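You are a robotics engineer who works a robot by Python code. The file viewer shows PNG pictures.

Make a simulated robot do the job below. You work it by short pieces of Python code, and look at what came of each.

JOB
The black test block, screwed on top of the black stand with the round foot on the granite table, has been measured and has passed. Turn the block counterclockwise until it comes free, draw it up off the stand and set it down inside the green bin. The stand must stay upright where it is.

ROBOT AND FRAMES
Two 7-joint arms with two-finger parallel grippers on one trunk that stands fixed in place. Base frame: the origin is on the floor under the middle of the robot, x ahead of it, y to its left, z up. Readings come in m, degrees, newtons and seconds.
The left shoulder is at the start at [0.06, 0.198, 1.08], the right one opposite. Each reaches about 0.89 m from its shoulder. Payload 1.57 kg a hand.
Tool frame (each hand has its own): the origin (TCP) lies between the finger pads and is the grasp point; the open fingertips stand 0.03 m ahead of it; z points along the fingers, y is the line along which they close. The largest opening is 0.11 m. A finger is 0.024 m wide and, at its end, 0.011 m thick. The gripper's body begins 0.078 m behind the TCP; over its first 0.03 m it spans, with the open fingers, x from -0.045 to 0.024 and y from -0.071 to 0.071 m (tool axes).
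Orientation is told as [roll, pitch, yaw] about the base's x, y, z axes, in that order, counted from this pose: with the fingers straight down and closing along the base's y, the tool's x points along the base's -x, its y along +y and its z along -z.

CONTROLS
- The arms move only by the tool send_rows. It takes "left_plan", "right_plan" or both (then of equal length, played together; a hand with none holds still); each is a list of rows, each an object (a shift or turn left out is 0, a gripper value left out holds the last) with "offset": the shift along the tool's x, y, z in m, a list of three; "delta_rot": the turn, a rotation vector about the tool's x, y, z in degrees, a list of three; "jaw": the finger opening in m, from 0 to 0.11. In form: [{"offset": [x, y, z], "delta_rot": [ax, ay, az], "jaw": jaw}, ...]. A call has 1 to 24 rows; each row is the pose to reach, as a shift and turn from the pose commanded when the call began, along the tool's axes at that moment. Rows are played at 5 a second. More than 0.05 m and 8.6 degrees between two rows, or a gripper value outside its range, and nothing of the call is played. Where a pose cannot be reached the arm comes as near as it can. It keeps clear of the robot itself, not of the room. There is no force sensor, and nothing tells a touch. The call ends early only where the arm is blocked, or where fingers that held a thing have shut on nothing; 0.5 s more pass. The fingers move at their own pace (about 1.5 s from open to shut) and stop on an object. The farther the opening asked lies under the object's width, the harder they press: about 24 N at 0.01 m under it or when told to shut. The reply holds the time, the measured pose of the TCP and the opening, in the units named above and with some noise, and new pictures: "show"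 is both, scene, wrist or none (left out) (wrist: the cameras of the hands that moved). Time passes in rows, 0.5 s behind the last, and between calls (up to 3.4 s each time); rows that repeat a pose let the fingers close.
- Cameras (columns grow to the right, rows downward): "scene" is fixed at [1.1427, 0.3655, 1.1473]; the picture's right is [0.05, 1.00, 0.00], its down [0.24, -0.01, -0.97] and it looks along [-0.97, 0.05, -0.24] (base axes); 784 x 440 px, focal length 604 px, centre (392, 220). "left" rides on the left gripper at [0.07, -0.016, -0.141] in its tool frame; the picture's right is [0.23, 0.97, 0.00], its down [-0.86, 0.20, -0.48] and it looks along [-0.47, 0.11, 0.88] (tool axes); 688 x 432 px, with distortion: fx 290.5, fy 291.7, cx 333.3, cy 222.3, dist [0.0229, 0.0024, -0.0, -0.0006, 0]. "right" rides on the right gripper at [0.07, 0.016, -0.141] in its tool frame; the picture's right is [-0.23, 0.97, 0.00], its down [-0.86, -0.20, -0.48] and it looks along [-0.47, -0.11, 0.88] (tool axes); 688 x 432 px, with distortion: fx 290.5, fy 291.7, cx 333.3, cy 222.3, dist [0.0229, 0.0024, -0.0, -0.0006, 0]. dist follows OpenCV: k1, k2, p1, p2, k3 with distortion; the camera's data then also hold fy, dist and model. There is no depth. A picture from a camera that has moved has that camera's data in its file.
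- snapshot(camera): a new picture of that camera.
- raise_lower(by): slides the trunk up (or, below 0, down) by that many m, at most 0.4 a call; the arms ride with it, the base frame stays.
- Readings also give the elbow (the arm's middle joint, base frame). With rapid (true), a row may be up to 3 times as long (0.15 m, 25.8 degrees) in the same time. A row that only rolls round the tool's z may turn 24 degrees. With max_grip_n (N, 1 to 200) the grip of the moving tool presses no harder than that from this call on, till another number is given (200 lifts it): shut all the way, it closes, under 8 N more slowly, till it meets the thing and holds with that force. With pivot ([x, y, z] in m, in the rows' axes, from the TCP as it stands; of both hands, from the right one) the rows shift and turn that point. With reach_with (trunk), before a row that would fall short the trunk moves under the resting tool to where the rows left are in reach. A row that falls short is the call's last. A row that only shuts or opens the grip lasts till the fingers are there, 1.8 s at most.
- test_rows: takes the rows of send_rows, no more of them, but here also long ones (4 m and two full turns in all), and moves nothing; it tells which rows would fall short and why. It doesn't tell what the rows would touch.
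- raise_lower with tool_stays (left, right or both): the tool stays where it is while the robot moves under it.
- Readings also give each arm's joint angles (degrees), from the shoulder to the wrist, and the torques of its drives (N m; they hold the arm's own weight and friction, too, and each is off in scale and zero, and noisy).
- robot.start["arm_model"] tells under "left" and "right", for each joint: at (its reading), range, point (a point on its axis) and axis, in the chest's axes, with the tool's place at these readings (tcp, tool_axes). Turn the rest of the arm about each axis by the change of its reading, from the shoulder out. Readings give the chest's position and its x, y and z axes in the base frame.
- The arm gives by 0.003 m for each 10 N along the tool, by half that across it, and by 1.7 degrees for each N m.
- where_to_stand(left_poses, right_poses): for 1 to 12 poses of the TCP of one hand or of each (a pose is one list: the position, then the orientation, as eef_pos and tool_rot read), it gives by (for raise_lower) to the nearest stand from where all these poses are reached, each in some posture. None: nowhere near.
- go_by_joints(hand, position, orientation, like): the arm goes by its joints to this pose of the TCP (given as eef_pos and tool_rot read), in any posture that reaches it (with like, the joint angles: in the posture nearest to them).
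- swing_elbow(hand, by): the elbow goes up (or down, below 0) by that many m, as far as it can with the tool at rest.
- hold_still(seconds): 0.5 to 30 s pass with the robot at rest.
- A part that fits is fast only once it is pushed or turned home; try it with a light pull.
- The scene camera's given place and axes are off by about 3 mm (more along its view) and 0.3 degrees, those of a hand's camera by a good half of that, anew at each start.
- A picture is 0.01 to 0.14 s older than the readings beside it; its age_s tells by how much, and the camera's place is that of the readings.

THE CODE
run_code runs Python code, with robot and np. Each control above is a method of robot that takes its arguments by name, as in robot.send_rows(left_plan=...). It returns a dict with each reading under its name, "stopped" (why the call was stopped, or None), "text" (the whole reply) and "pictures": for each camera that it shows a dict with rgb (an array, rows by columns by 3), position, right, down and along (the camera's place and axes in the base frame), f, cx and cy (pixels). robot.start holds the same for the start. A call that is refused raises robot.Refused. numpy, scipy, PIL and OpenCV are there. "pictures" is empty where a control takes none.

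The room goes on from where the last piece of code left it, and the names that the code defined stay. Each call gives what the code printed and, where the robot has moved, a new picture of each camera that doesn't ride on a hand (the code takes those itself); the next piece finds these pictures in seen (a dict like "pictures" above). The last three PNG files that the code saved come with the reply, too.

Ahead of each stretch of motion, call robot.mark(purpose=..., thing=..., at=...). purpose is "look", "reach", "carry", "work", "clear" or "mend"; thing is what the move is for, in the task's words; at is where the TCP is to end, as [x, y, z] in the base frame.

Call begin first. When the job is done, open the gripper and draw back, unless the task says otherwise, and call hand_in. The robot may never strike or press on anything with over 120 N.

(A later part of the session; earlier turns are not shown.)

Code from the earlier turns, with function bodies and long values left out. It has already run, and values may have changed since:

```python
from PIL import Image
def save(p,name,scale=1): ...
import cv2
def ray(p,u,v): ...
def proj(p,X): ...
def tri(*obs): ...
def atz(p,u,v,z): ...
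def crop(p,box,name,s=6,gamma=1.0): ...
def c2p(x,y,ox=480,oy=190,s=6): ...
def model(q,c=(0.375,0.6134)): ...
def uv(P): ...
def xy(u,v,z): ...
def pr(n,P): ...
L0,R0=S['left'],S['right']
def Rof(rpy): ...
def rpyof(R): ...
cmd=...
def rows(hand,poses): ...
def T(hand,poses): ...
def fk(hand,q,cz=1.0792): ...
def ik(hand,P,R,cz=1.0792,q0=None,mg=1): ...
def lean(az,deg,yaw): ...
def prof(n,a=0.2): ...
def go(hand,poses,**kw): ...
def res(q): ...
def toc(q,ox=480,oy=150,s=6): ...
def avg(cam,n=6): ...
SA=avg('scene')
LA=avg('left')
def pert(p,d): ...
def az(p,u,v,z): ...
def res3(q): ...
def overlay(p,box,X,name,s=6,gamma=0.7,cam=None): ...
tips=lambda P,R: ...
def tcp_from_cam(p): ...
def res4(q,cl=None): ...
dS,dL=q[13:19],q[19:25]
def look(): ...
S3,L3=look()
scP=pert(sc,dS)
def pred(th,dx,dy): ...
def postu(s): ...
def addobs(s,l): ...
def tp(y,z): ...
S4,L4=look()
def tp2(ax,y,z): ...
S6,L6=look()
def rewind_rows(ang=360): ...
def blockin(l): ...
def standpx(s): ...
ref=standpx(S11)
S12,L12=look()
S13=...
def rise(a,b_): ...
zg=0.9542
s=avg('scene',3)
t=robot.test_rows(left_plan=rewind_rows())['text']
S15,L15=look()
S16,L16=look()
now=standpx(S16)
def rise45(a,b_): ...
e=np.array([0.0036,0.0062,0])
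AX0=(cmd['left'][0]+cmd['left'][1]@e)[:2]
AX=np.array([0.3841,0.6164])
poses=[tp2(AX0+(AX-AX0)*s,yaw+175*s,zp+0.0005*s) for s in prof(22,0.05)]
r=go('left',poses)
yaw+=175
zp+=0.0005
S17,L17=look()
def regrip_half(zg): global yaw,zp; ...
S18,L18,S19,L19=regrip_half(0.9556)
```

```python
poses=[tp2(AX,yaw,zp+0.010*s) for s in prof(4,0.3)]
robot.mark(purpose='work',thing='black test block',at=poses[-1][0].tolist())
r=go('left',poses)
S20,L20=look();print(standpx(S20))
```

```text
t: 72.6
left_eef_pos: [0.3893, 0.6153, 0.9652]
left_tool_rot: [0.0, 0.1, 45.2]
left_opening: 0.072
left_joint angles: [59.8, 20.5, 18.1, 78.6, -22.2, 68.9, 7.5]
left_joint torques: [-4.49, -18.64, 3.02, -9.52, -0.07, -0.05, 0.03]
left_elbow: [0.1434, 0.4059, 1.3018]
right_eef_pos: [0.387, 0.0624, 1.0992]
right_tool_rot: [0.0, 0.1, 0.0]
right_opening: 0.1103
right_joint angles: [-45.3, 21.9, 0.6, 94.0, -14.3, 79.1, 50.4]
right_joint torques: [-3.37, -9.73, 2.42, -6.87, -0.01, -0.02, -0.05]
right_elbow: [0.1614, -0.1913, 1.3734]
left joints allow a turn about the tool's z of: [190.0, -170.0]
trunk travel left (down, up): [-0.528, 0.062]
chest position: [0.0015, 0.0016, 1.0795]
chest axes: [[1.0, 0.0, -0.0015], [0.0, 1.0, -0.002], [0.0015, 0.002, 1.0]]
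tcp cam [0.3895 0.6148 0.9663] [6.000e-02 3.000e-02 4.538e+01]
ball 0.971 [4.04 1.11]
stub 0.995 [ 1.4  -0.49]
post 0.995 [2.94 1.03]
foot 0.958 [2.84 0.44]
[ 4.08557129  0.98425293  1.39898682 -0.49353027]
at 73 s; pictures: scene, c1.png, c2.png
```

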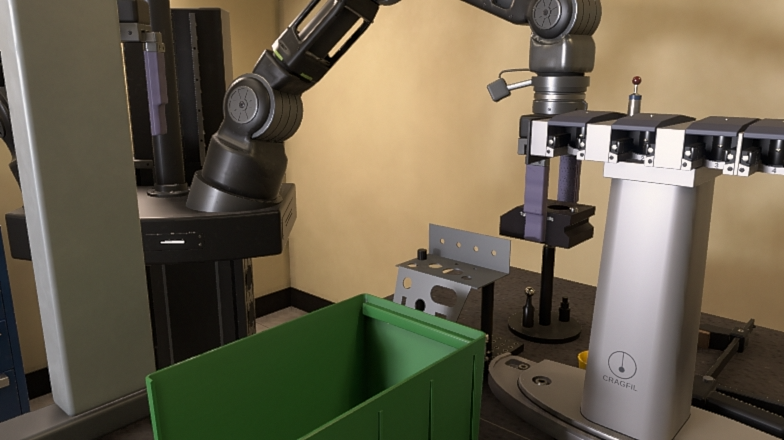

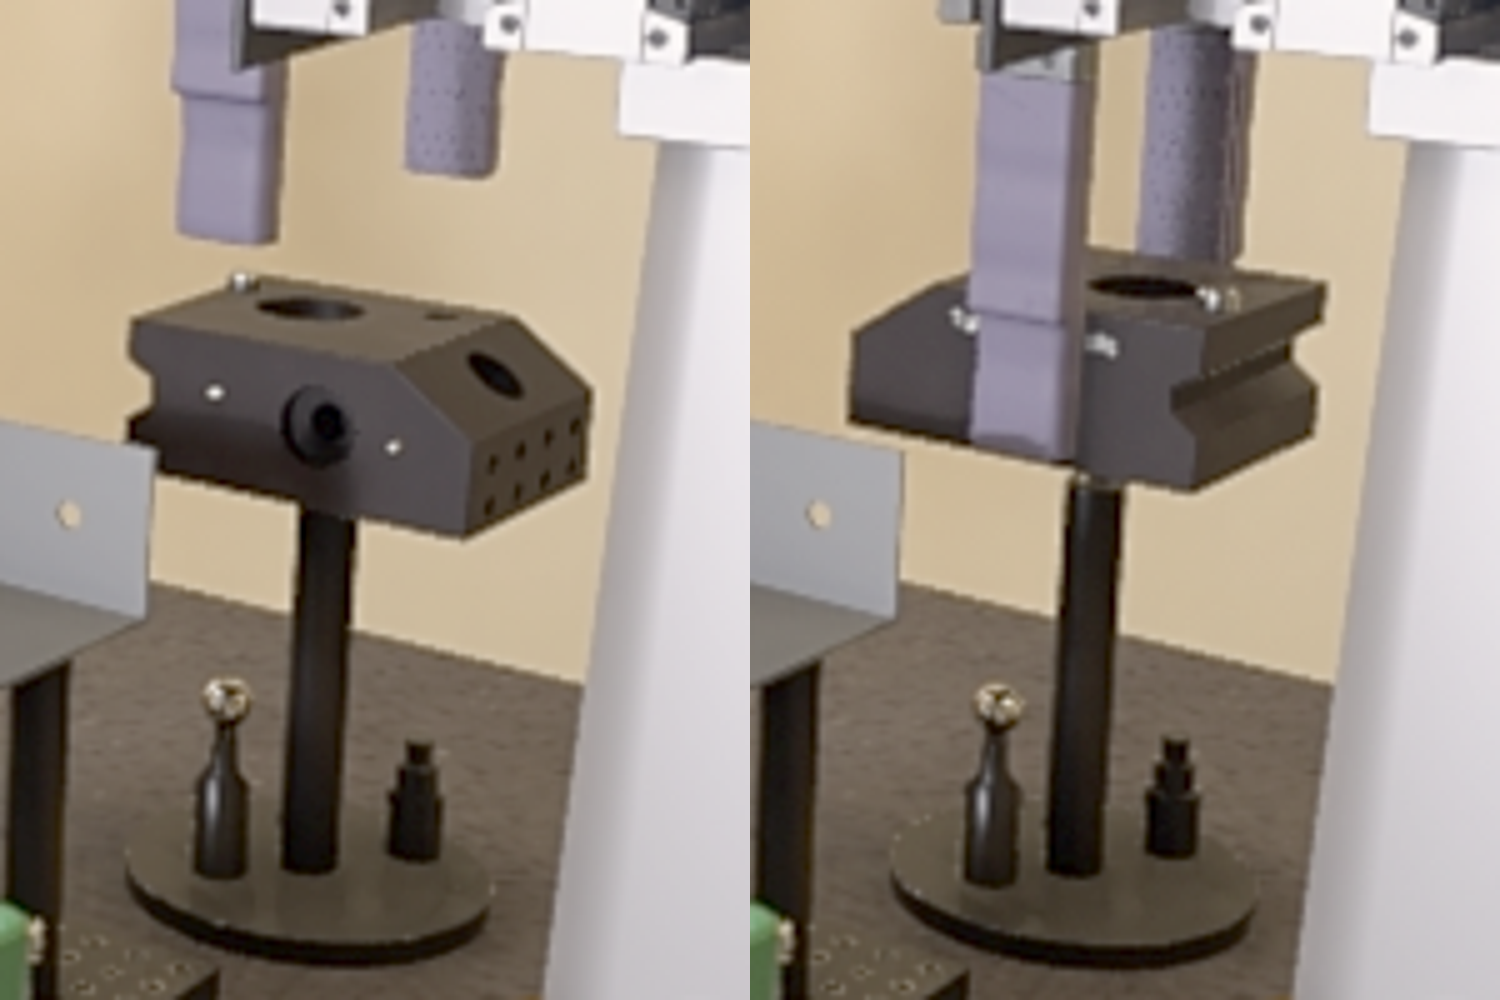

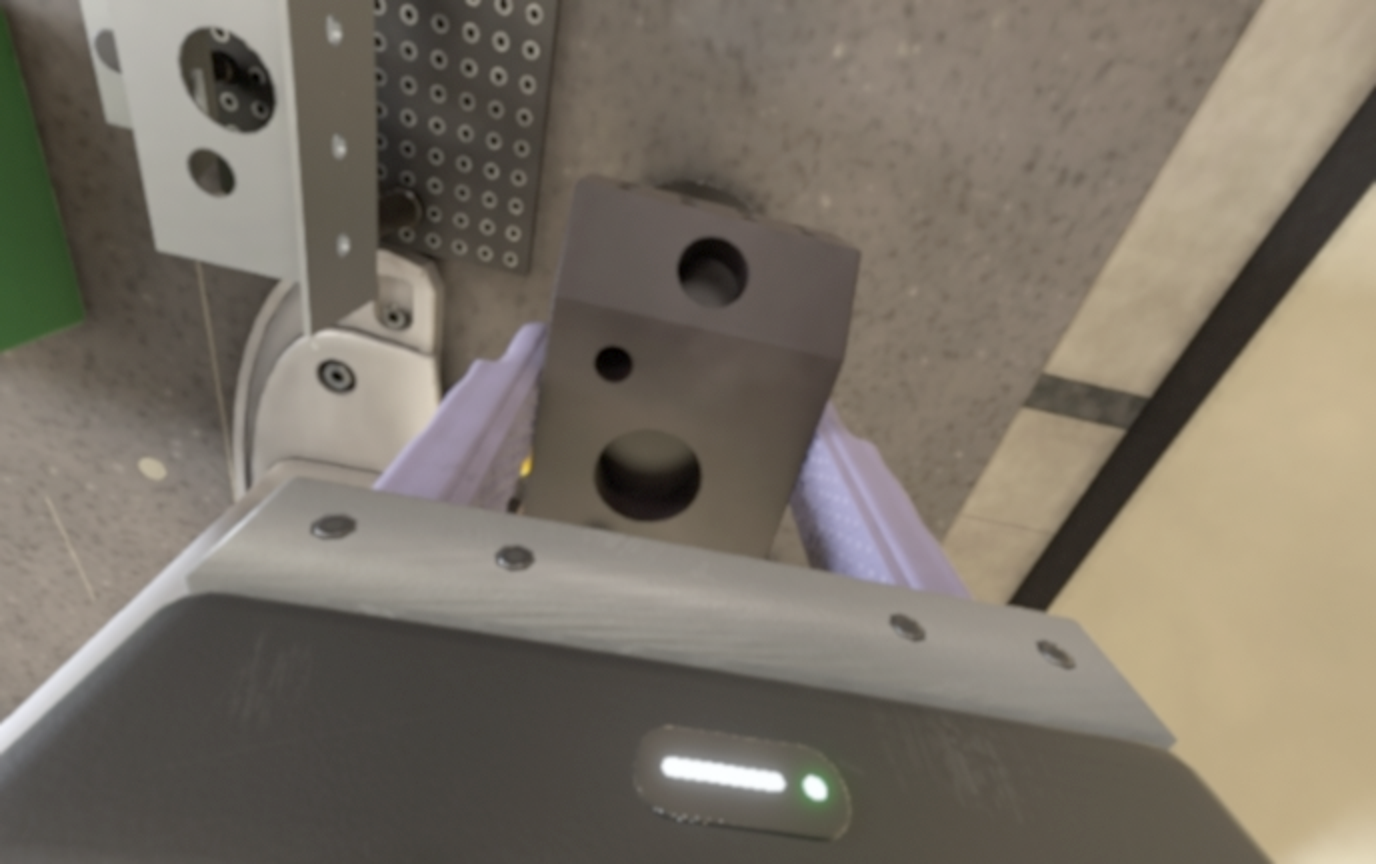

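```python
def atv(p,px,v):
    o,d=ray(p,*px);n=np.array([-1,1,0])/2**.5;return o+d*(v-o@n)/(d@n)
for v in(-0.07,-0.04,0,0.03): pr('rack end v=%.2f'%v,atv(scP,(529,121),v));pr('   low',atv(scP,(527,164),v))
l3=pert(L3,dL);l1=pert(LA,dL);l4=pert(L4,dL);l20=pert(L20,dL)
pr('col',az(l1,566,25,0.826));pr('col',az(l1,505,5,0.826))
X,er=tri((scP,511,239.5),(l20,155.5,168));pr('flange top',X);print(er)
X,er=tri((scP,365,294),(l1,621,268),(R0,612,224));pr('bin rim a',X);print(er)
X,er=tri((scP,486,334),(R0,683,274));pr('bin rim b',X);print(er)
for z in(0.795,0.8):
    pr('bin foot a',az(l1,546,208,z));pr('bin foot b',az(l1,616,102,z));pr('bin foot b',az(l20,42,161,z));pr('bin foot b',az(l3,618,213,z))
X,er=tri((l1,616,102),(l20,42,161),(l3,618,213));pr('bin foot b',X);print(er)
X,er=tri((l1,519.5,227.5),(R0,540,169.5));pr('table dot',X);print(er)
X,er=tri((l1,665,3),(l20,76,234));pr('table dot2',X);print(er)
pr('bin rim near',az(scP,148,376,0.922));pr('rim',az(scP,300,439,0.922))
# block in the tool frame
Pt,Rt=tcp_from_cam(L20)
for n,px,z in(('chamfer end a',(290,91),0.942),('chamfer end b',(430,126.5),0.942)):
    print(n,(Rt.T@(az(l20,*px,z+0.0037+0.0096)-Pt)).round(4))
print('now',uv(cmd['left'][0]))
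crop(S20,(120,270,520,440),'c1.png',3,0.6)
```

```text
rack end v=-0.07 [0.615 0.516 1.099] uv [ 0.799 -0.07   1.099]
   low [0.615 0.516 1.062] uv [ 0.8   -0.07   1.062]
rack end v=-0.04 [0.581 0.525 1.096] uv [ 0.782 -0.04   1.096]
   low [0.582 0.525 1.057] uv [ 0.783 -0.04   1.057]
rack end v=0.00 [0.537 0.537 1.093] uv [0.76  0.    1.093]
   low [0.538 0.538 1.05 ] uv [ 0.76 -0.    1.05]
rack end v=0.03 [0.504 0.547 1.09 ] uv [0.743 0.03  1.09 ]
   low [0.505 0.547 1.045] uv [0.744 0.03  1.045]
col [0.615 0.584 0.826] uv [ 0.848 -0.022  0.826]
col [0.572 0.629 0.826] uv [0.849 0.041 0.826]
flange top [0.461 0.546 0.949] uv [0.712 0.06  0.949]
[0.0, 0.0]
bin rim a [0.564 0.372 0.923] uv [ 0.661 -0.136  0.923]
[0.0019, 0.0016, 0.0021]
bin rim b [0.666 0.474 0.924] uv [ 0.806 -0.136  0.924]
[0.0014, 0.0014]
bin foot a [0.571 0.37  0.795] uv [ 0.666 -0.142  0.795]
bin foot b [0.667 0.468 0.795] uv [ 0.803 -0.141  0.795]
bin foot b [0.664 0.472 0.795] uv [ 0.804 -0.136  0.795]
bin foot b [0.673 0.474 0.795] uv [ 0.811 -0.141  0.795]
bin foot a [0.569 0.374 0.8  ] uv [ 0.667 -0.138  0.8  ]
bin foot b [0.664 0.471 0.8  ] uv [ 0.802 -0.136  0.8  ]
bin foot b [0.659 0.473 0.8  ] uv [ 0.801 -0.131  0.8  ]
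bin foot b [0.668 0.478 0.8  ] uv [ 0.81  -0.135  0.8  ]
bin foot b [0.67  0.471 0.793] uv [ 0.807 -0.141  0.793]
[0.0038, 0.0027, 0.0049]
table dot [0.533 0.36  0.798] uv [ 0.631 -0.123  0.798]
[0.0014, 0.0014]
table dot2 [0.708 0.546 0.802] uv [ 0.887 -0.114  0.802]
[0.0022, 0.0022]
bin rim near [0.719 0.212 0.922] uv [ 0.658 -0.359  0.922]
rim [0.804 0.331 0.922] uv [ 0.802 -0.334  0.922]
chamfer end a [ 0.0546 -0.0335  0.011 ]
chamfer end b [0.0545 0.0366 0.0111]
now [0.711 0.158 0.964]
at 73 s; pictures: c1.png
```

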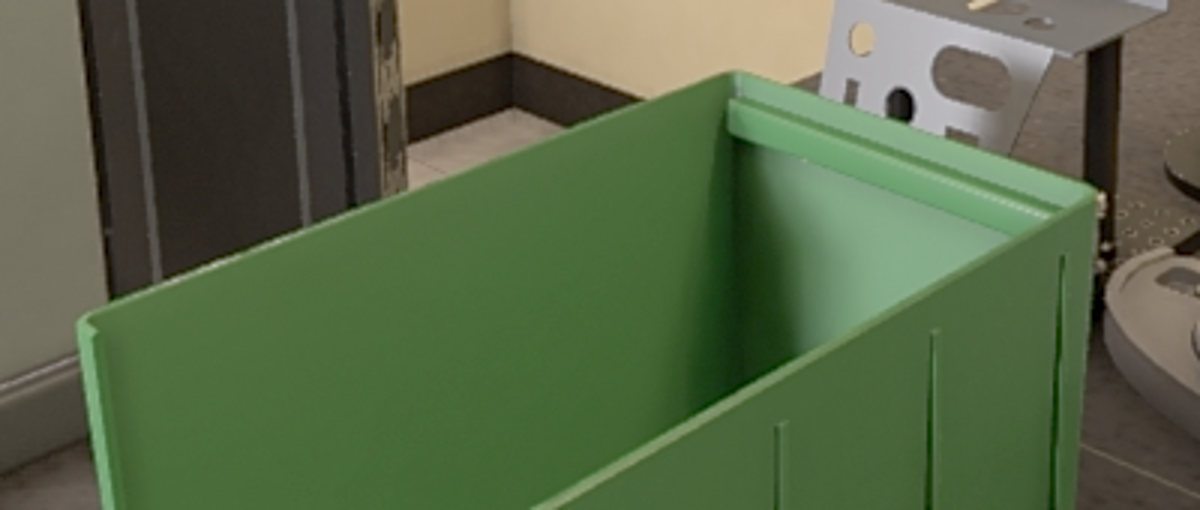

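```python
from scipy.interpolate import PchipInterpolator
pc=cmd['left'][0];u0=(pc[0]+pc[1])/2**.5;v0=(pc[1]-pc[0])/2**.5
UB,VB=0.734,-0.229
key=np.array([[0,u0,v0,pc[2],0],[2,u0,v0,0.977,0],[4,u0-0.001,v0-0.003,1.0,0],[7,0.695,0.125,1.02,1],[11,0.68,0.03,1.022,4],[15,0.684,-0.08,1.018,8],[19,0.716,-0.185,1.005,10.5],[22,UB-0.001,VB+0.003,0.992,10.2],[23,UB,VB,0.988,10]])
I=PchipInterpolator(key[:,0],key[:,1:])
carry=[(xy(*k[:3]),lean(16,k[3],45.0),None) for k in I(np.arange(1,24))]
T('left',carry)
T('left',carry[1::2]+[carry[-1]]+[(xy(UB,VB,z),lean(16,l,45),None) for z,l in((0.95,7.5),(0.92,5.5),(0.88,3),(0.85,1.2),(0.835,1))])
q0=r['left_joint angles']
for Pp,Rr,_ in carry[::3]+[(xy(UB,VB,z),lean(16,l,45),None) for z,l in((0.95,7.5),(0.92,5.5),(0.88,3),(0.85,1.2),(0.835,1))]:
    k=ik('left',Pp,Rr,q0=q0);q0=k[0];print(uv(Pp),k[0],k[1],'wrist',uv(fk('left',q0)[2][5]))
```

```text
every row is in reach
every row is in reach
[0.711 0.158 0.97 ] [ 59.5  21.4  18.2  77.  -22.4  69.8   7.1] 0.0 wrist [0.711 0.158 1.213]
[0.71  0.155 1.   ] [ 58.8  19.7  18.7  74.7 -21.9  73.9   7. ] 0.0 wrist [0.71  0.155 1.243]
[0.695 0.125 1.02 ] [ 56.8  15.4  20.   79.3 -21.4  73.6  10.6] 0.0 wrist [0.691 0.127 1.263]
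[0.682 0.057 1.022] [ 51.4  13.5  22.6  85.2 -22.9  70.2  20. ] 0.0 wrist [0.67  0.063 1.265]
[ 0.681 -0.024  1.021] [ 43.5  16.6  24.8  85.4 -27.   67.9  31.4] 0.0 wrist [ 0.659 -0.012  1.263]
[ 0.689 -0.108  1.016] [ 33.9  24.1  25.2  80.  -32.6  67.5  41.7] 0.0 wrist [ 0.656 -0.09   1.255]
[ 0.716 -0.185  1.005] [ 24.2  37.1  23.6  64.2 -37.4  70.9  46.1] 0.0 wrist [ 0.677 -0.164  1.243]
[ 0.733 -0.226  0.992] [ 18.7  47.5  22.4  49.2 -39.3  75.6  45.2] 0.0 wrist [ 0.696 -0.205  1.231]
[ 0.734 -0.229  0.95 ] [ 18.9  52.7  21.7  46.4 -39.4  75.4  44.6] 0.0 wrist [ 0.706 -0.214  1.19 ]
[ 0.734 -0.229  0.92 ] [ 19.2  56.5  21.3  44.  -39.4  75.6  43.9] 0.0 wrist [ 0.714 -0.218  1.161]
[ 0.734 -0.229  0.88 ] [ 19.4  62.2  20.7  39.2 -39.5  76.2  42.5] 0.0 wrist [ 0.723 -0.222  1.123]
[ 0.734 -0.229  0.85 ] [ 19.2  67.5  20.4  33.8 -39.5  77.4  40.9] 0.0 wrist [ 0.73  -0.227  1.093]
[ 0.734 -0.229  0.835] [ 19.5  69.1  20.2  33.1 -39.6  76.5  40.7] 0.0 wrist [ 0.731 -0.227  1.077]
at 73 s; pictures: scene
```

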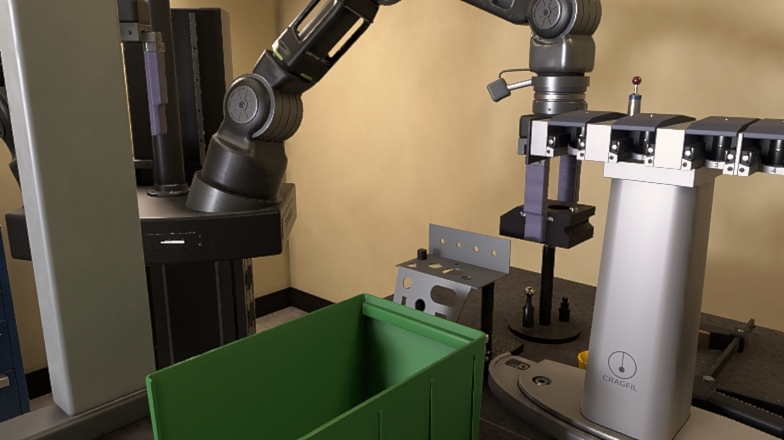

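```python
key=np.array([[0,u0,v0,pc[2],0],[2,u0,v0,0.978,0],[4,u0-0.001,v0-0.003,1.002,0],[7,0.693,0.115,1.02,1.5],[10,0.68,0.025,1.02,5],[13,0.682,-0.065,1.011,9],[17,0.704,-0.148,1.0,11.5],[21,0.726,-0.208,0.993,11],[23,UB-0.001,VB+0.003,0.988,10.3],[24,UB,VB,0.985,10]])
I=PchipInterpolator(key[:,0],key[:,1:])
carry=[(xy(*k[:3]),lean(16,k[3],45.0),None) for k in I(np.arange(1,25))]
t=T('left',carry);assert t['text'].startswith('every')
robot.mark(purpose='carry',thing='black test block',at=xy(UB,VB,0.837).tolist())
r=go('left',carry)
S21,L21=look();print(uv(tcp_from_cam(L21)[0]));blockin(L21)
crop(S21,(100,0,640,440),'c1.png',2,0.7)
```

```text
every row is in reach
t: 77.7
left_eef_pos: [0.6807, 0.3555, 0.9865]
left_tool_rot: [-4.9, -8.7, 45.3]
left_opening: 0.072
left_joint angles: [18.7, 47.4, 22.8, 50.4, -39.8, 75.0, 46.0]
left_joint torques: [-8.58, -20.86, 4.0, -9.21, -0.19, -0.53, 0.06]
left_elbow: [0.3014, 0.3259, 1.2355]
right_eef_pos: [0.387, 0.0624, 1.0991]
right_tool_rot: [0.0, 0.1, 0.0]
right_opening: 0.1103
right_joint angles: [-45.5, 21.9, 0.6, 94.1, -14.3, 79.1, 50.7]
right_joint torques: [-3.4, -9.97, 2.59, -6.92, -0.01, 0.02, -0.04]
right_elbow: [0.1663, -0.1903, 1.3748]
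left joints allow a turn about the tool's z of: [220.0, -130.0]
trunk travel left (down, up): [-0.528, 0.062]
chest position: [0.0027, 0.0017, 1.0809]
chest axes: [[1.0, 0.0, -0.0025], [0.0, 1.0, -0.0012], [0.0025, 0.0012, 1.0]]
tcp cam [0.6801 0.3574 0.9868] [-4.95 -8.79 45.3 ]
ball 0.954 [4.07 1.18]
stub 0.995 [ 1.41 -0.46]
post 0.994 [2.95 1.01]
foot 0.958 [3.03 0.48]
[ 0.734 -0.228  0.987]
small 0.995 [-0.02 -0.17]
big 0.95 [ 0.1  -0.27]
at 78 s; pictures: scene, c2.png, c1.png
```

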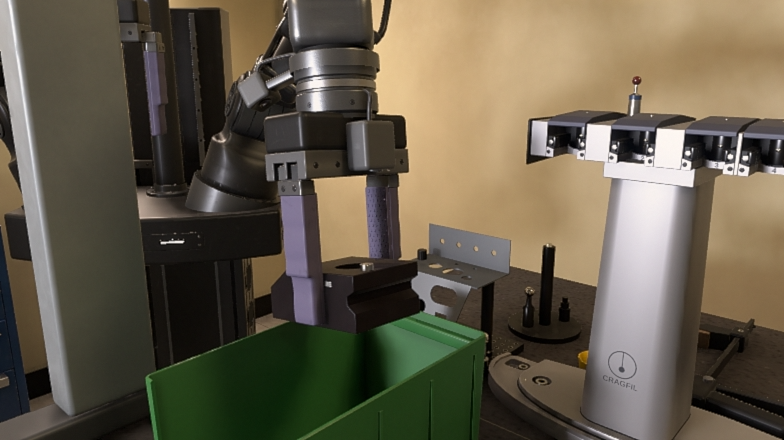

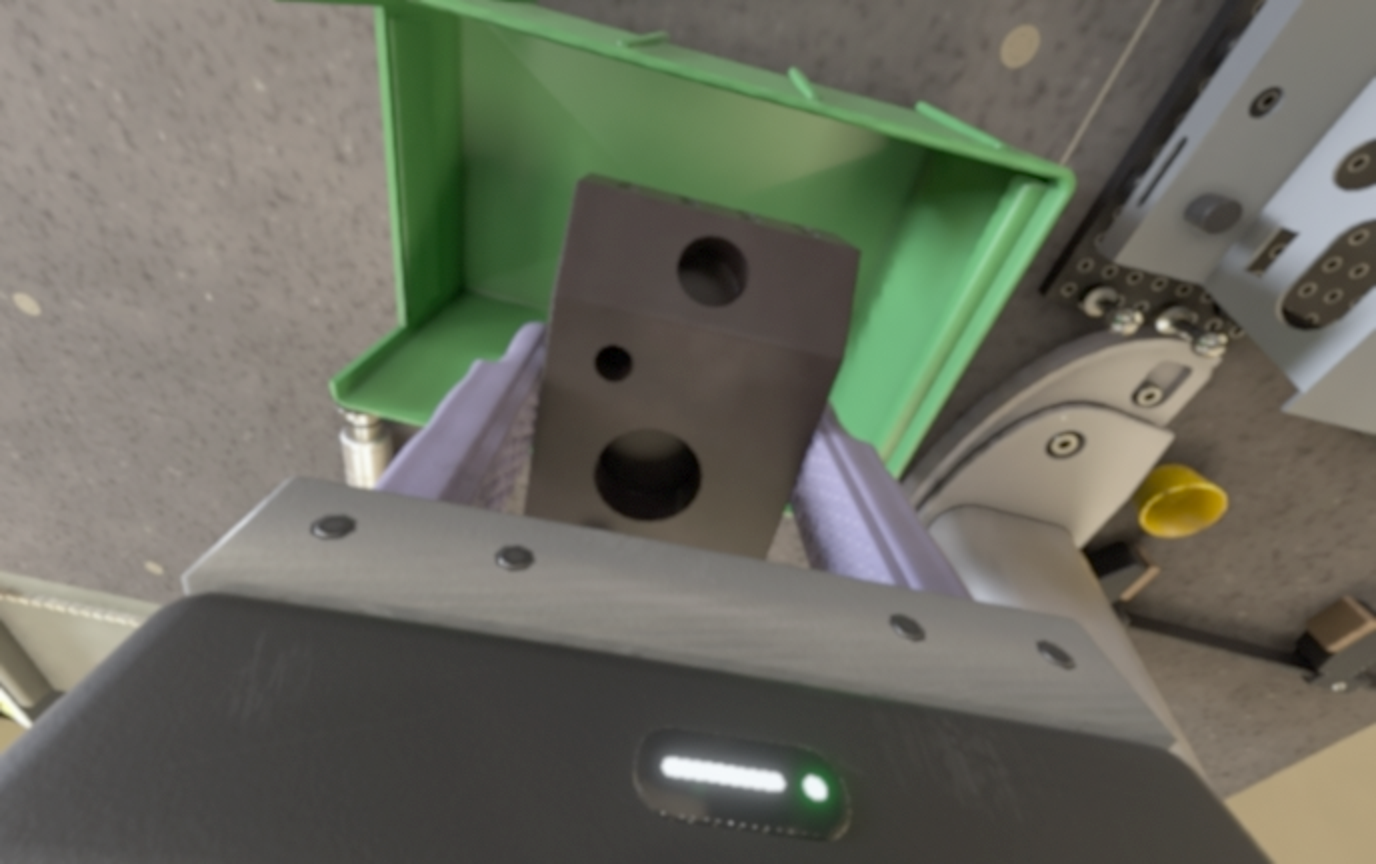

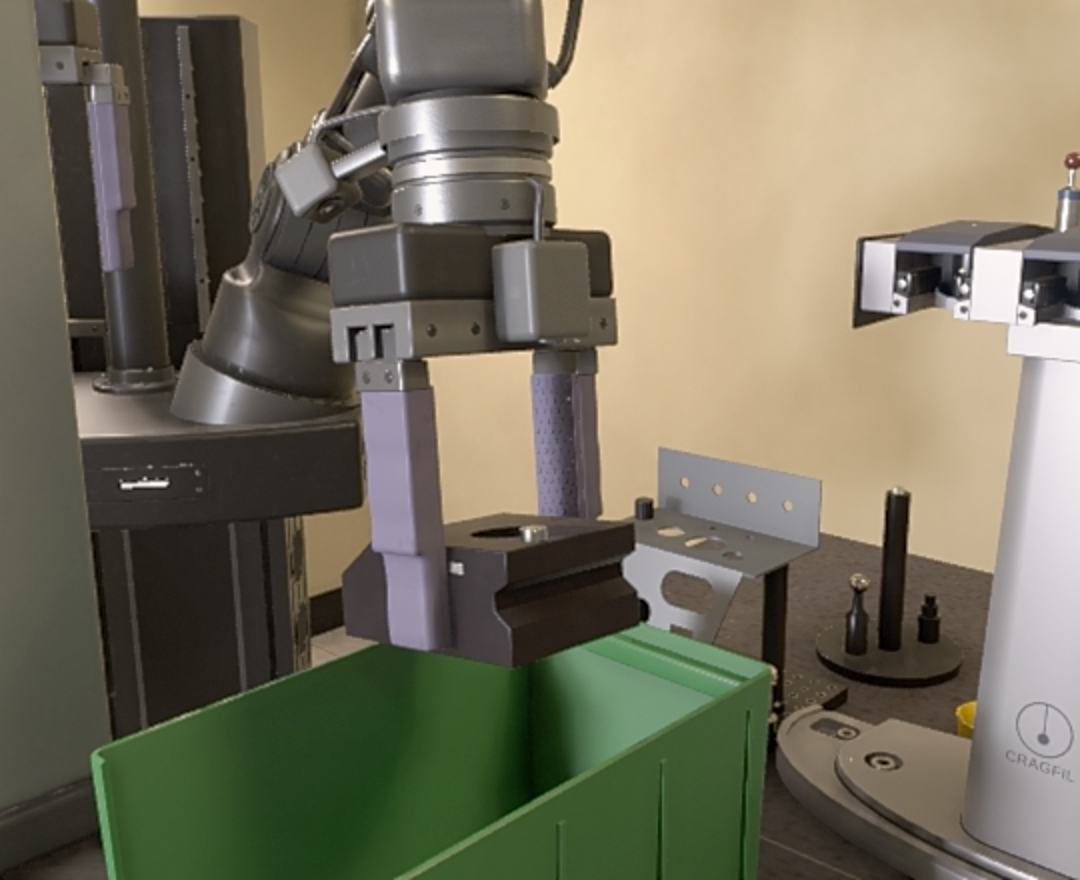

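```python
l21=pert(L21,dL)
X,er=tri((scP,365,294),(l21,536,87));pr('rim a',X);print(er)
X,er=tri((l21,510,23),(l1,519.5,227.5),(R0,540,169.5));pr('dot',X);print(er)
for n,px in dict(nearrim=(350,36),nearrim2=(500,81),farrim=(200,205),backrim=(452,235),lip=(440,225),lip2=(505,93)).items():pr(n,az(l21,*px,0.923 if 'lip' not in n else 0.912))
for n,px in dict(floor_far_front=(233,146),floor_back=(458,80),floor_back2=(432,152),floor_far=(270,156)).items():pr(n,az(l21,*px,0.802))
key=np.array([[0,0.985,10],[2,0.968,8.7],[5,0.925,5.7],[8,0.882,2.8],[11,0.853,1.0],[13,0.843,0.5],[16,0.835,0.5]])
I=PchipInterpolator(key[:,0],key[:,1:])
down=[(xy(UB+0.001*min(1,i/5),VB,k[0]),lean(16,k[1],45.0),None) for i,k in enumerate(I(np.arange(1,17)))]
t=T('left',down)
```

```text
rim a [0.56  0.372 0.921] uv [ 0.659 -0.133  0.921]
[0.0016, 0.0016]
dot [0.532 0.36  0.799] uv [ 0.63  -0.122  0.799]
[0.0017, 0.0013, 0.0021]
nearrim [0.637 0.293 0.923] uv [ 0.658 -0.243  0.923]
nearrim2 [0.576 0.357 0.923] uv [ 0.659 -0.155  0.923]
farrim [0.803 0.329 0.923] uv [ 0.8   -0.335  0.923]
backrim [0.635 0.45  0.923] uv [ 0.767 -0.131  0.923]
lip [0.641 0.445 0.912] uv [ 0.768 -0.139  0.912]
lip2 [0.573 0.369 0.912] uv [ 0.666 -0.144  0.912]
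floor_far_front [0.819 0.315 0.802] uv [ 0.802 -0.356  0.802]
floor_back [0.58  0.378 0.802] uv [ 0.678 -0.142  0.802]
floor_back2 [0.626 0.433 0.802] uv [ 0.749 -0.136  0.802]
floor_far [0.788 0.347 0.802] uv [ 0.802 -0.312  0.802]
every row is in reach
at 78 s; pictures: scene
```

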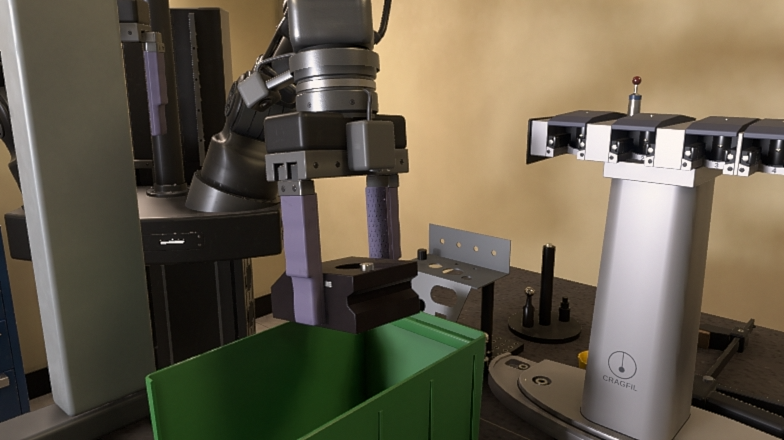

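```python
robot.mark(purpose='carry',thing='black test block',at=down[-1][0].tolist())
r=go('left',down)
S22,L22=look();print(uv(tcp_from_cam(L22)[0]));blockin(L22)
crop(S22,(100,0,640,440),'c1.png',2,0.7)
```

```text
t: 81.3
left_eef_pos: [0.6812, 0.3558, 0.8389]
left_tool_rot: [0.0, -0.2, 44.8]
left_opening: 0.072
left_joint angles: [18.7, 68.7, 18.8, 32.7, -38.2, 77.5, 40.3]
left_joint torques: [-7.14, -19.58, 2.46, -6.69, 0.12, 0.31, 0.13]
left_elbow: [0.3468, 0.3043, 1.1283]
right_eef_pos: [0.387, 0.0622, 1.0991]
right_tool_rot: [0.0, 0.1, 0.0]
right_opening: 0.1103
right_joint angles: [-45.4, 21.9, 0.6, 94.1, -14.3, 79.1, 50.7]
right_joint torques: [-3.31, -9.46, 2.43, -7.13, -0.05, 0.0, -0.08]
right_elbow: [0.1663, -0.1903, 1.3748]
left joints allow a turn about the tool's z of: [210.0, -130.0]
trunk travel left (down, up): [-0.528, 0.062]
chest position: [0.0026, 0.0015, 1.081]
chest axes: [[1.0, 0.0, -0.0024], [0.0, 1.0, -0.001], [0.0024, 0.001, 1.0]]
tcp cam [0.6824 0.3577 0.8373] [-4.000e-02 -3.100e-01  4.486e+01]
ball 0.96 [4.09 1.23]
stub 0.995 [ 1.41 -0.42]
post 0.995 [2.96 1.14]
foot 0.956 [2.98 0.47]
[ 0.735 -0.23   0.837]
small 0.983 [-0.29 -0.51]
big 0.793 [-0.47  0.84]
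at 81 s; pictures: scene, c2.png, c1.png
```

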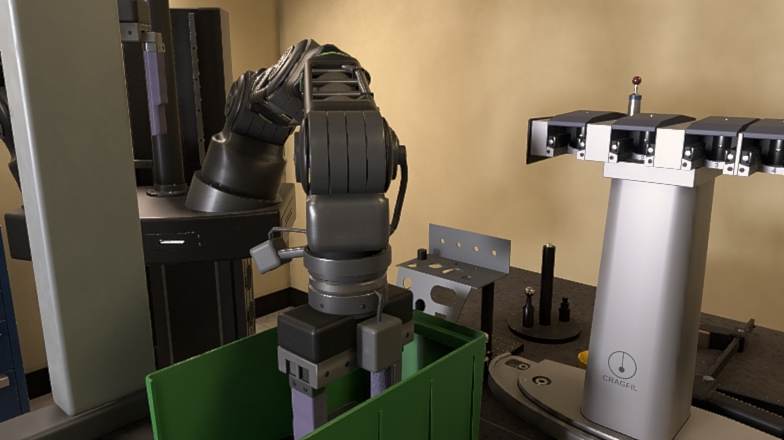

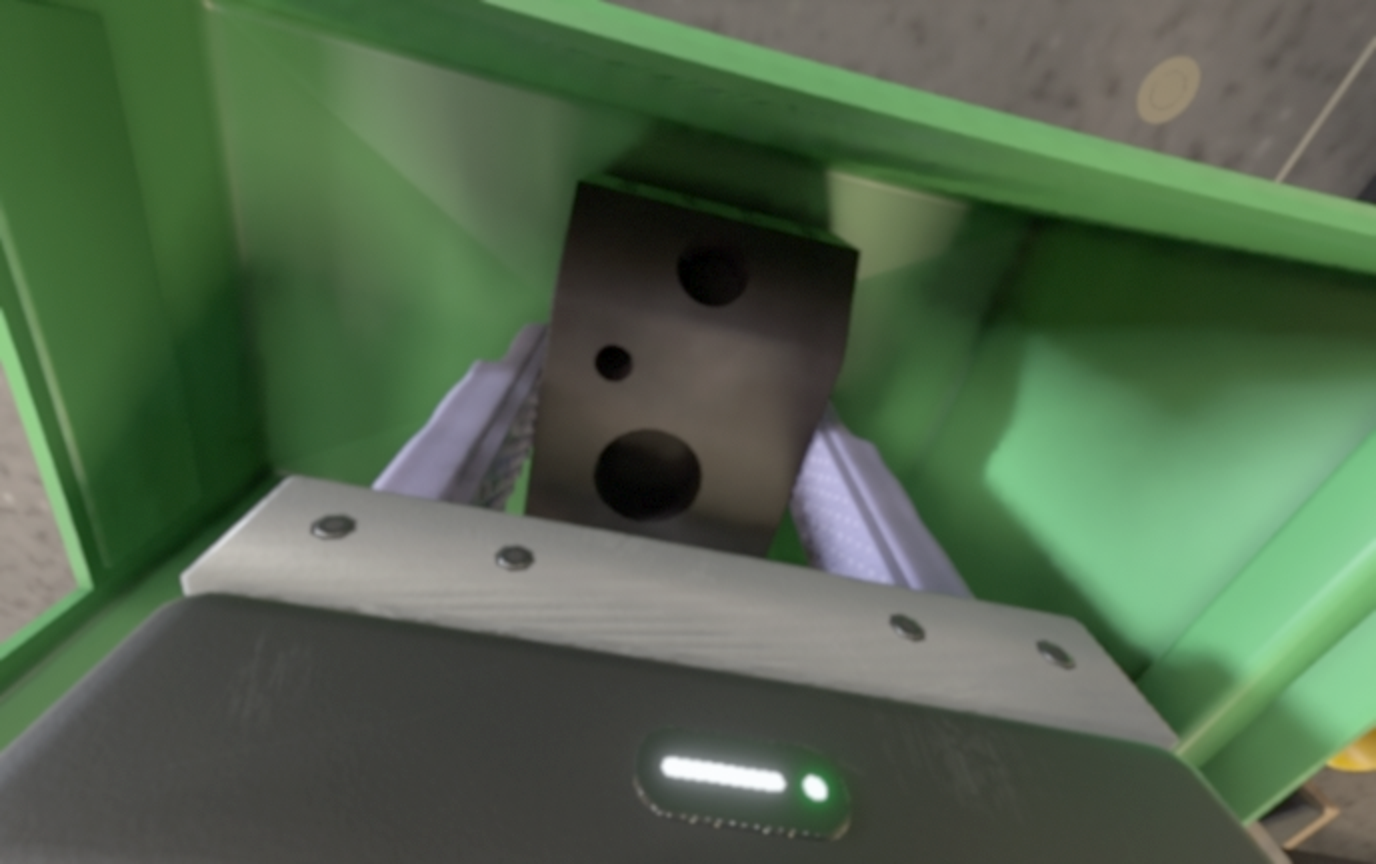

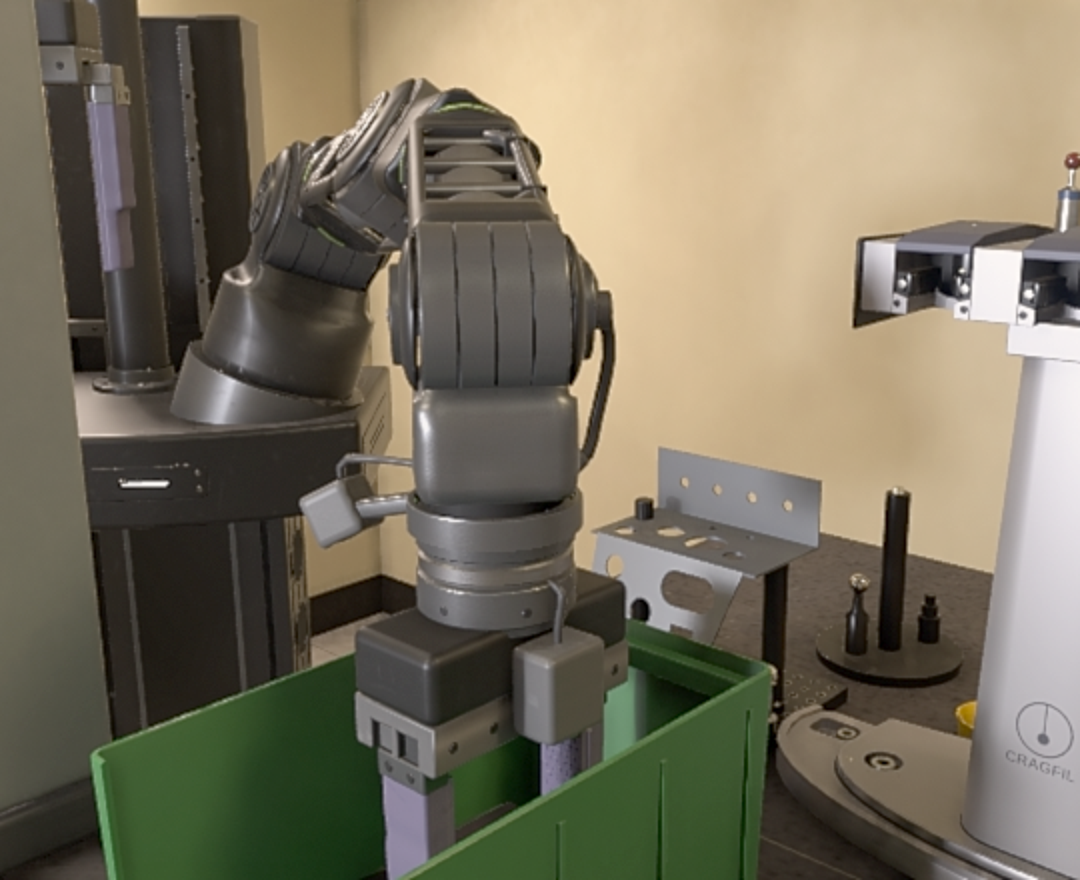

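```python
key=np.array([[0,UB+.001,VB,0.835,0.5],[2,UB+.001,VB,0.852,1.3],[4,UB,VB,0.888,3.5],[7,UB-.002,VB+.002,0.955,8],[9,UB-.008,VB+.012,0.995,10],[11,UB-.014,VB+.024,1.015,10]])
I=PchipInterpolator(key[:,0],key[:,1:])
up=[(cmd['left'][0],cmd['left'][1],0.1)]+[(xy(*k[:3]),lean(16,k[3],45.0),None) for k in I(np.arange(1,12))]
t=T('left',up);assert t['text'].startswith('every')
robot.mark(purpose='clear',thing='black test block',at=up[-1][0].tolist())
r=go('left',up)
S23,L23=look();print(standpx(S23))
d=np.abs(S23['rgb'].astype(int)-SA['rgb']).max(2)
Image.fromarray(np.clip(d*4,0,255).astype(np.uint8)).resize((1568,880)).save('c3.png')
```

```text
every row is in reach
t: 84.8
left_eef_pos: [0.6526, 0.362, 1.0179]
left_tool_rot: [-4.8, -8.6, 45.2]
left_opening: 0.1
left_joint angles: [20.4, 39.9, 22.8, 57.8, -37.5, 75.0, 46.1]
left_joint torques: [-6.14, -17.34, 3.63, -7.04, -0.01, -0.28, 0.04]
left_elbow: [0.2774, 0.3332, 1.2594]
right_eef_pos: [0.387, 0.0622, 1.0991]
right_tool_rot: [0.0, 0.1, 0.0]
right_opening: 0.1103
right_joint angles: [-45.4, 22.0, 0.6, 93.9, -14.3, 79.2, 50.6]
right_joint torques: [-3.31, -9.88, 2.31, -6.72, -0.06, -0.03, -0.06]
right_elbow: [0.1672, -0.1925, 1.372]
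left joints allow a turn about the tool's z of: [220.0, -130.0]
trunk travel left (down, up): [-0.528, 0.062]
chest position: [0.0021, 0.0005, 1.0792]
chest axes: [[1.0, 0.0, -0.0019], [0.0, 1.0, -0.0009], [0.0019, 0.0009, 1.0]]
tcp cam [0.6538 0.3623 1.0167] [-4.98 -8.73 45.25]
ball 0.957 [4.09 1.22]
stub 0.995 [ 1.4  -0.42]
post 0.994 [2.95 1.1 ]
foot 0.958 [3.   0.47]
[ 4.09820557  0.99472046  1.40222168 -0.44070435]
at 85 s; pictures: scene, c1.png, c2.png, c3.png
```

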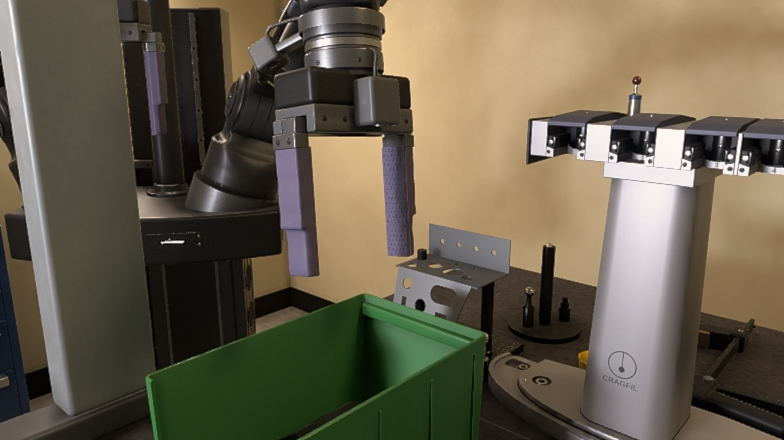

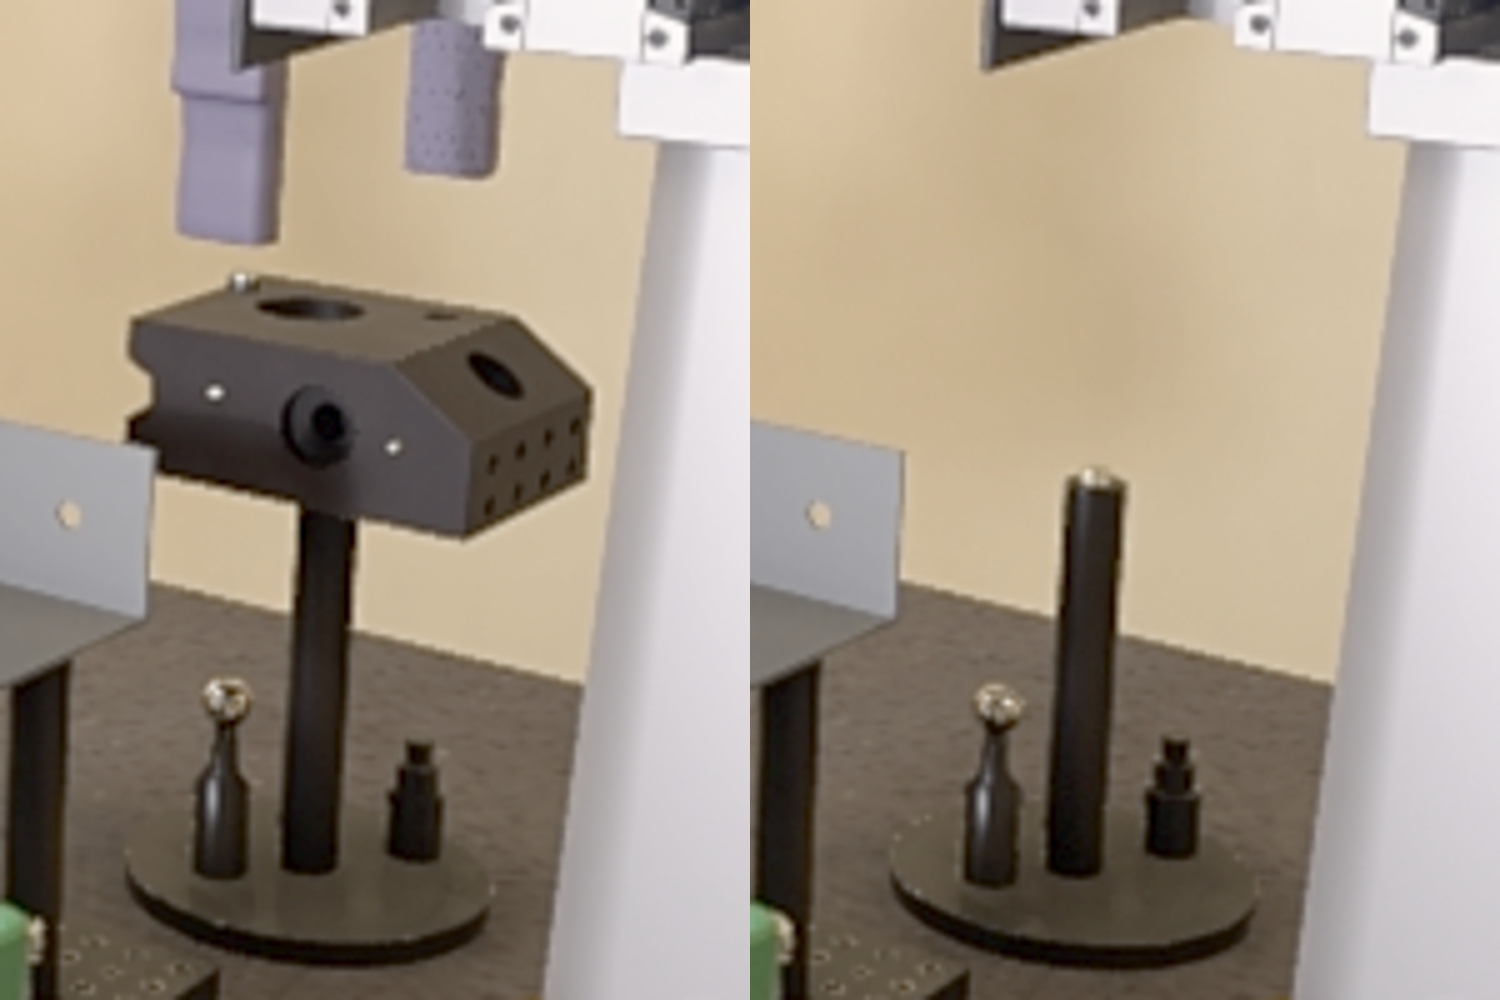

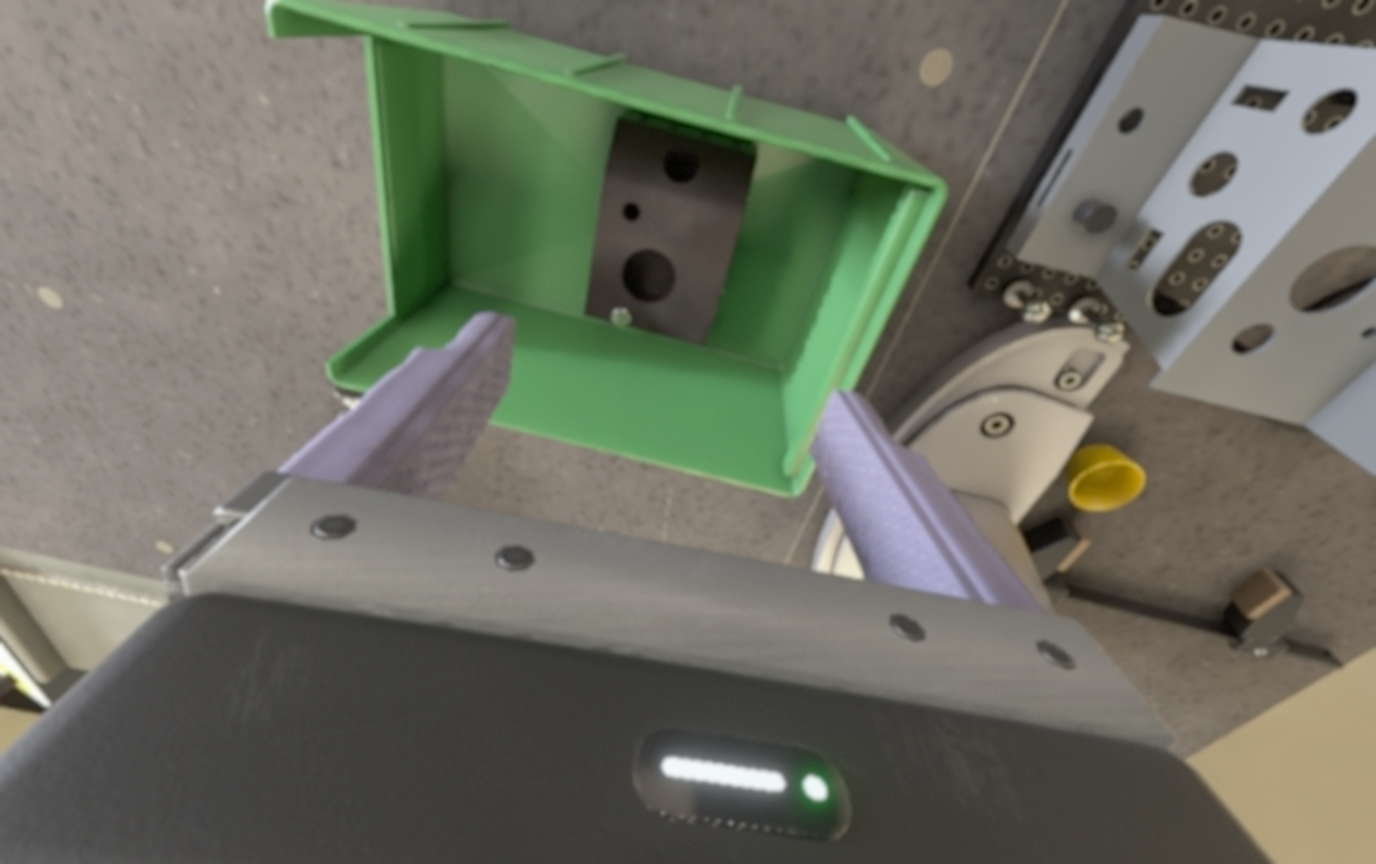

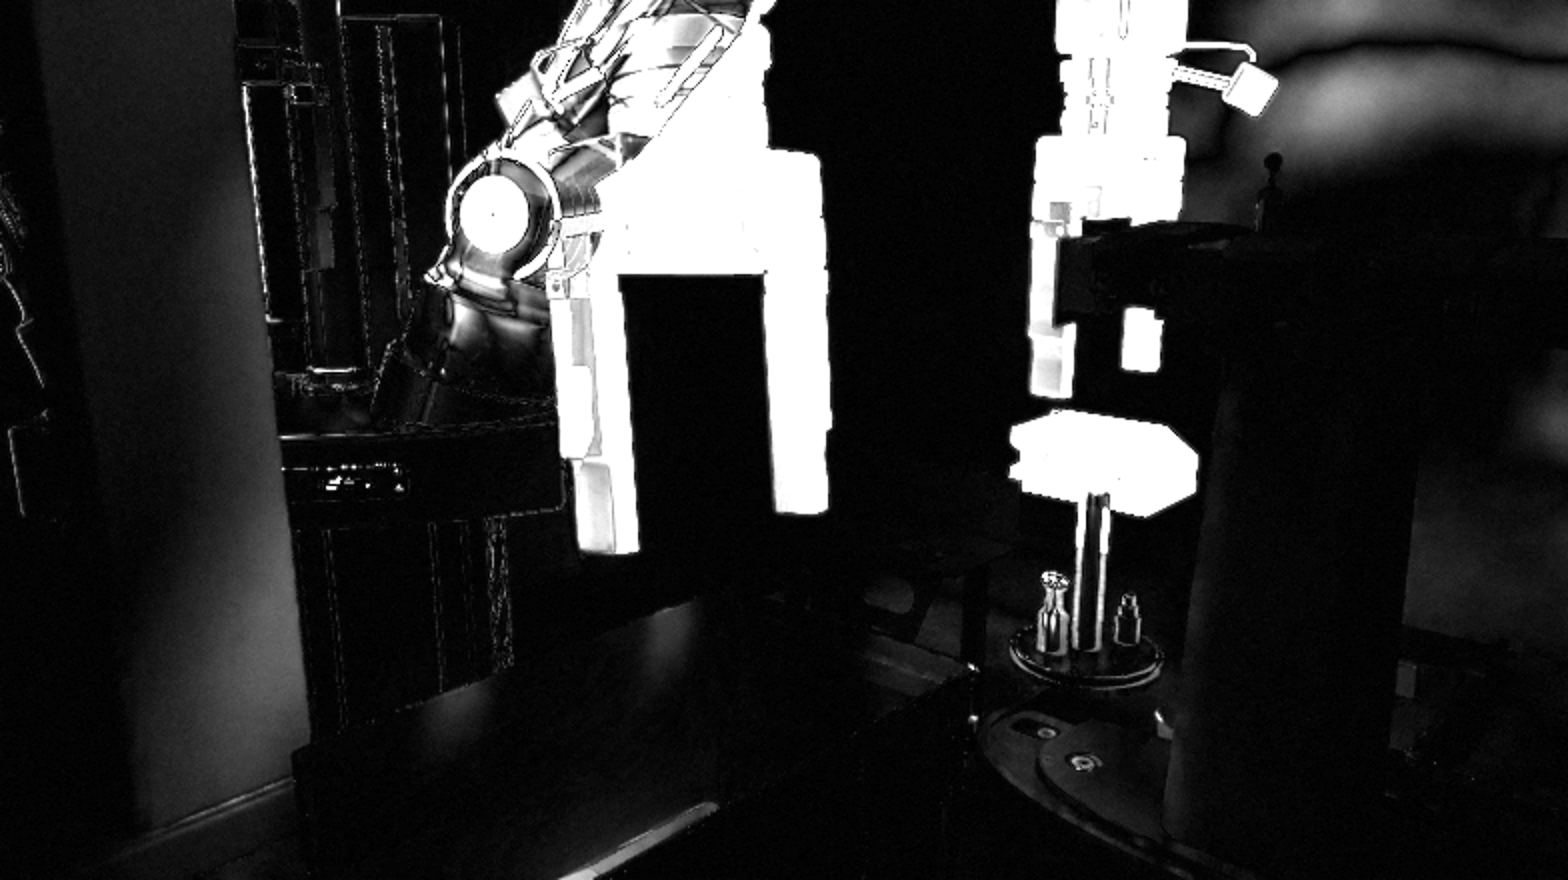

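Request:
hand_in()

```text
Handed in.
```

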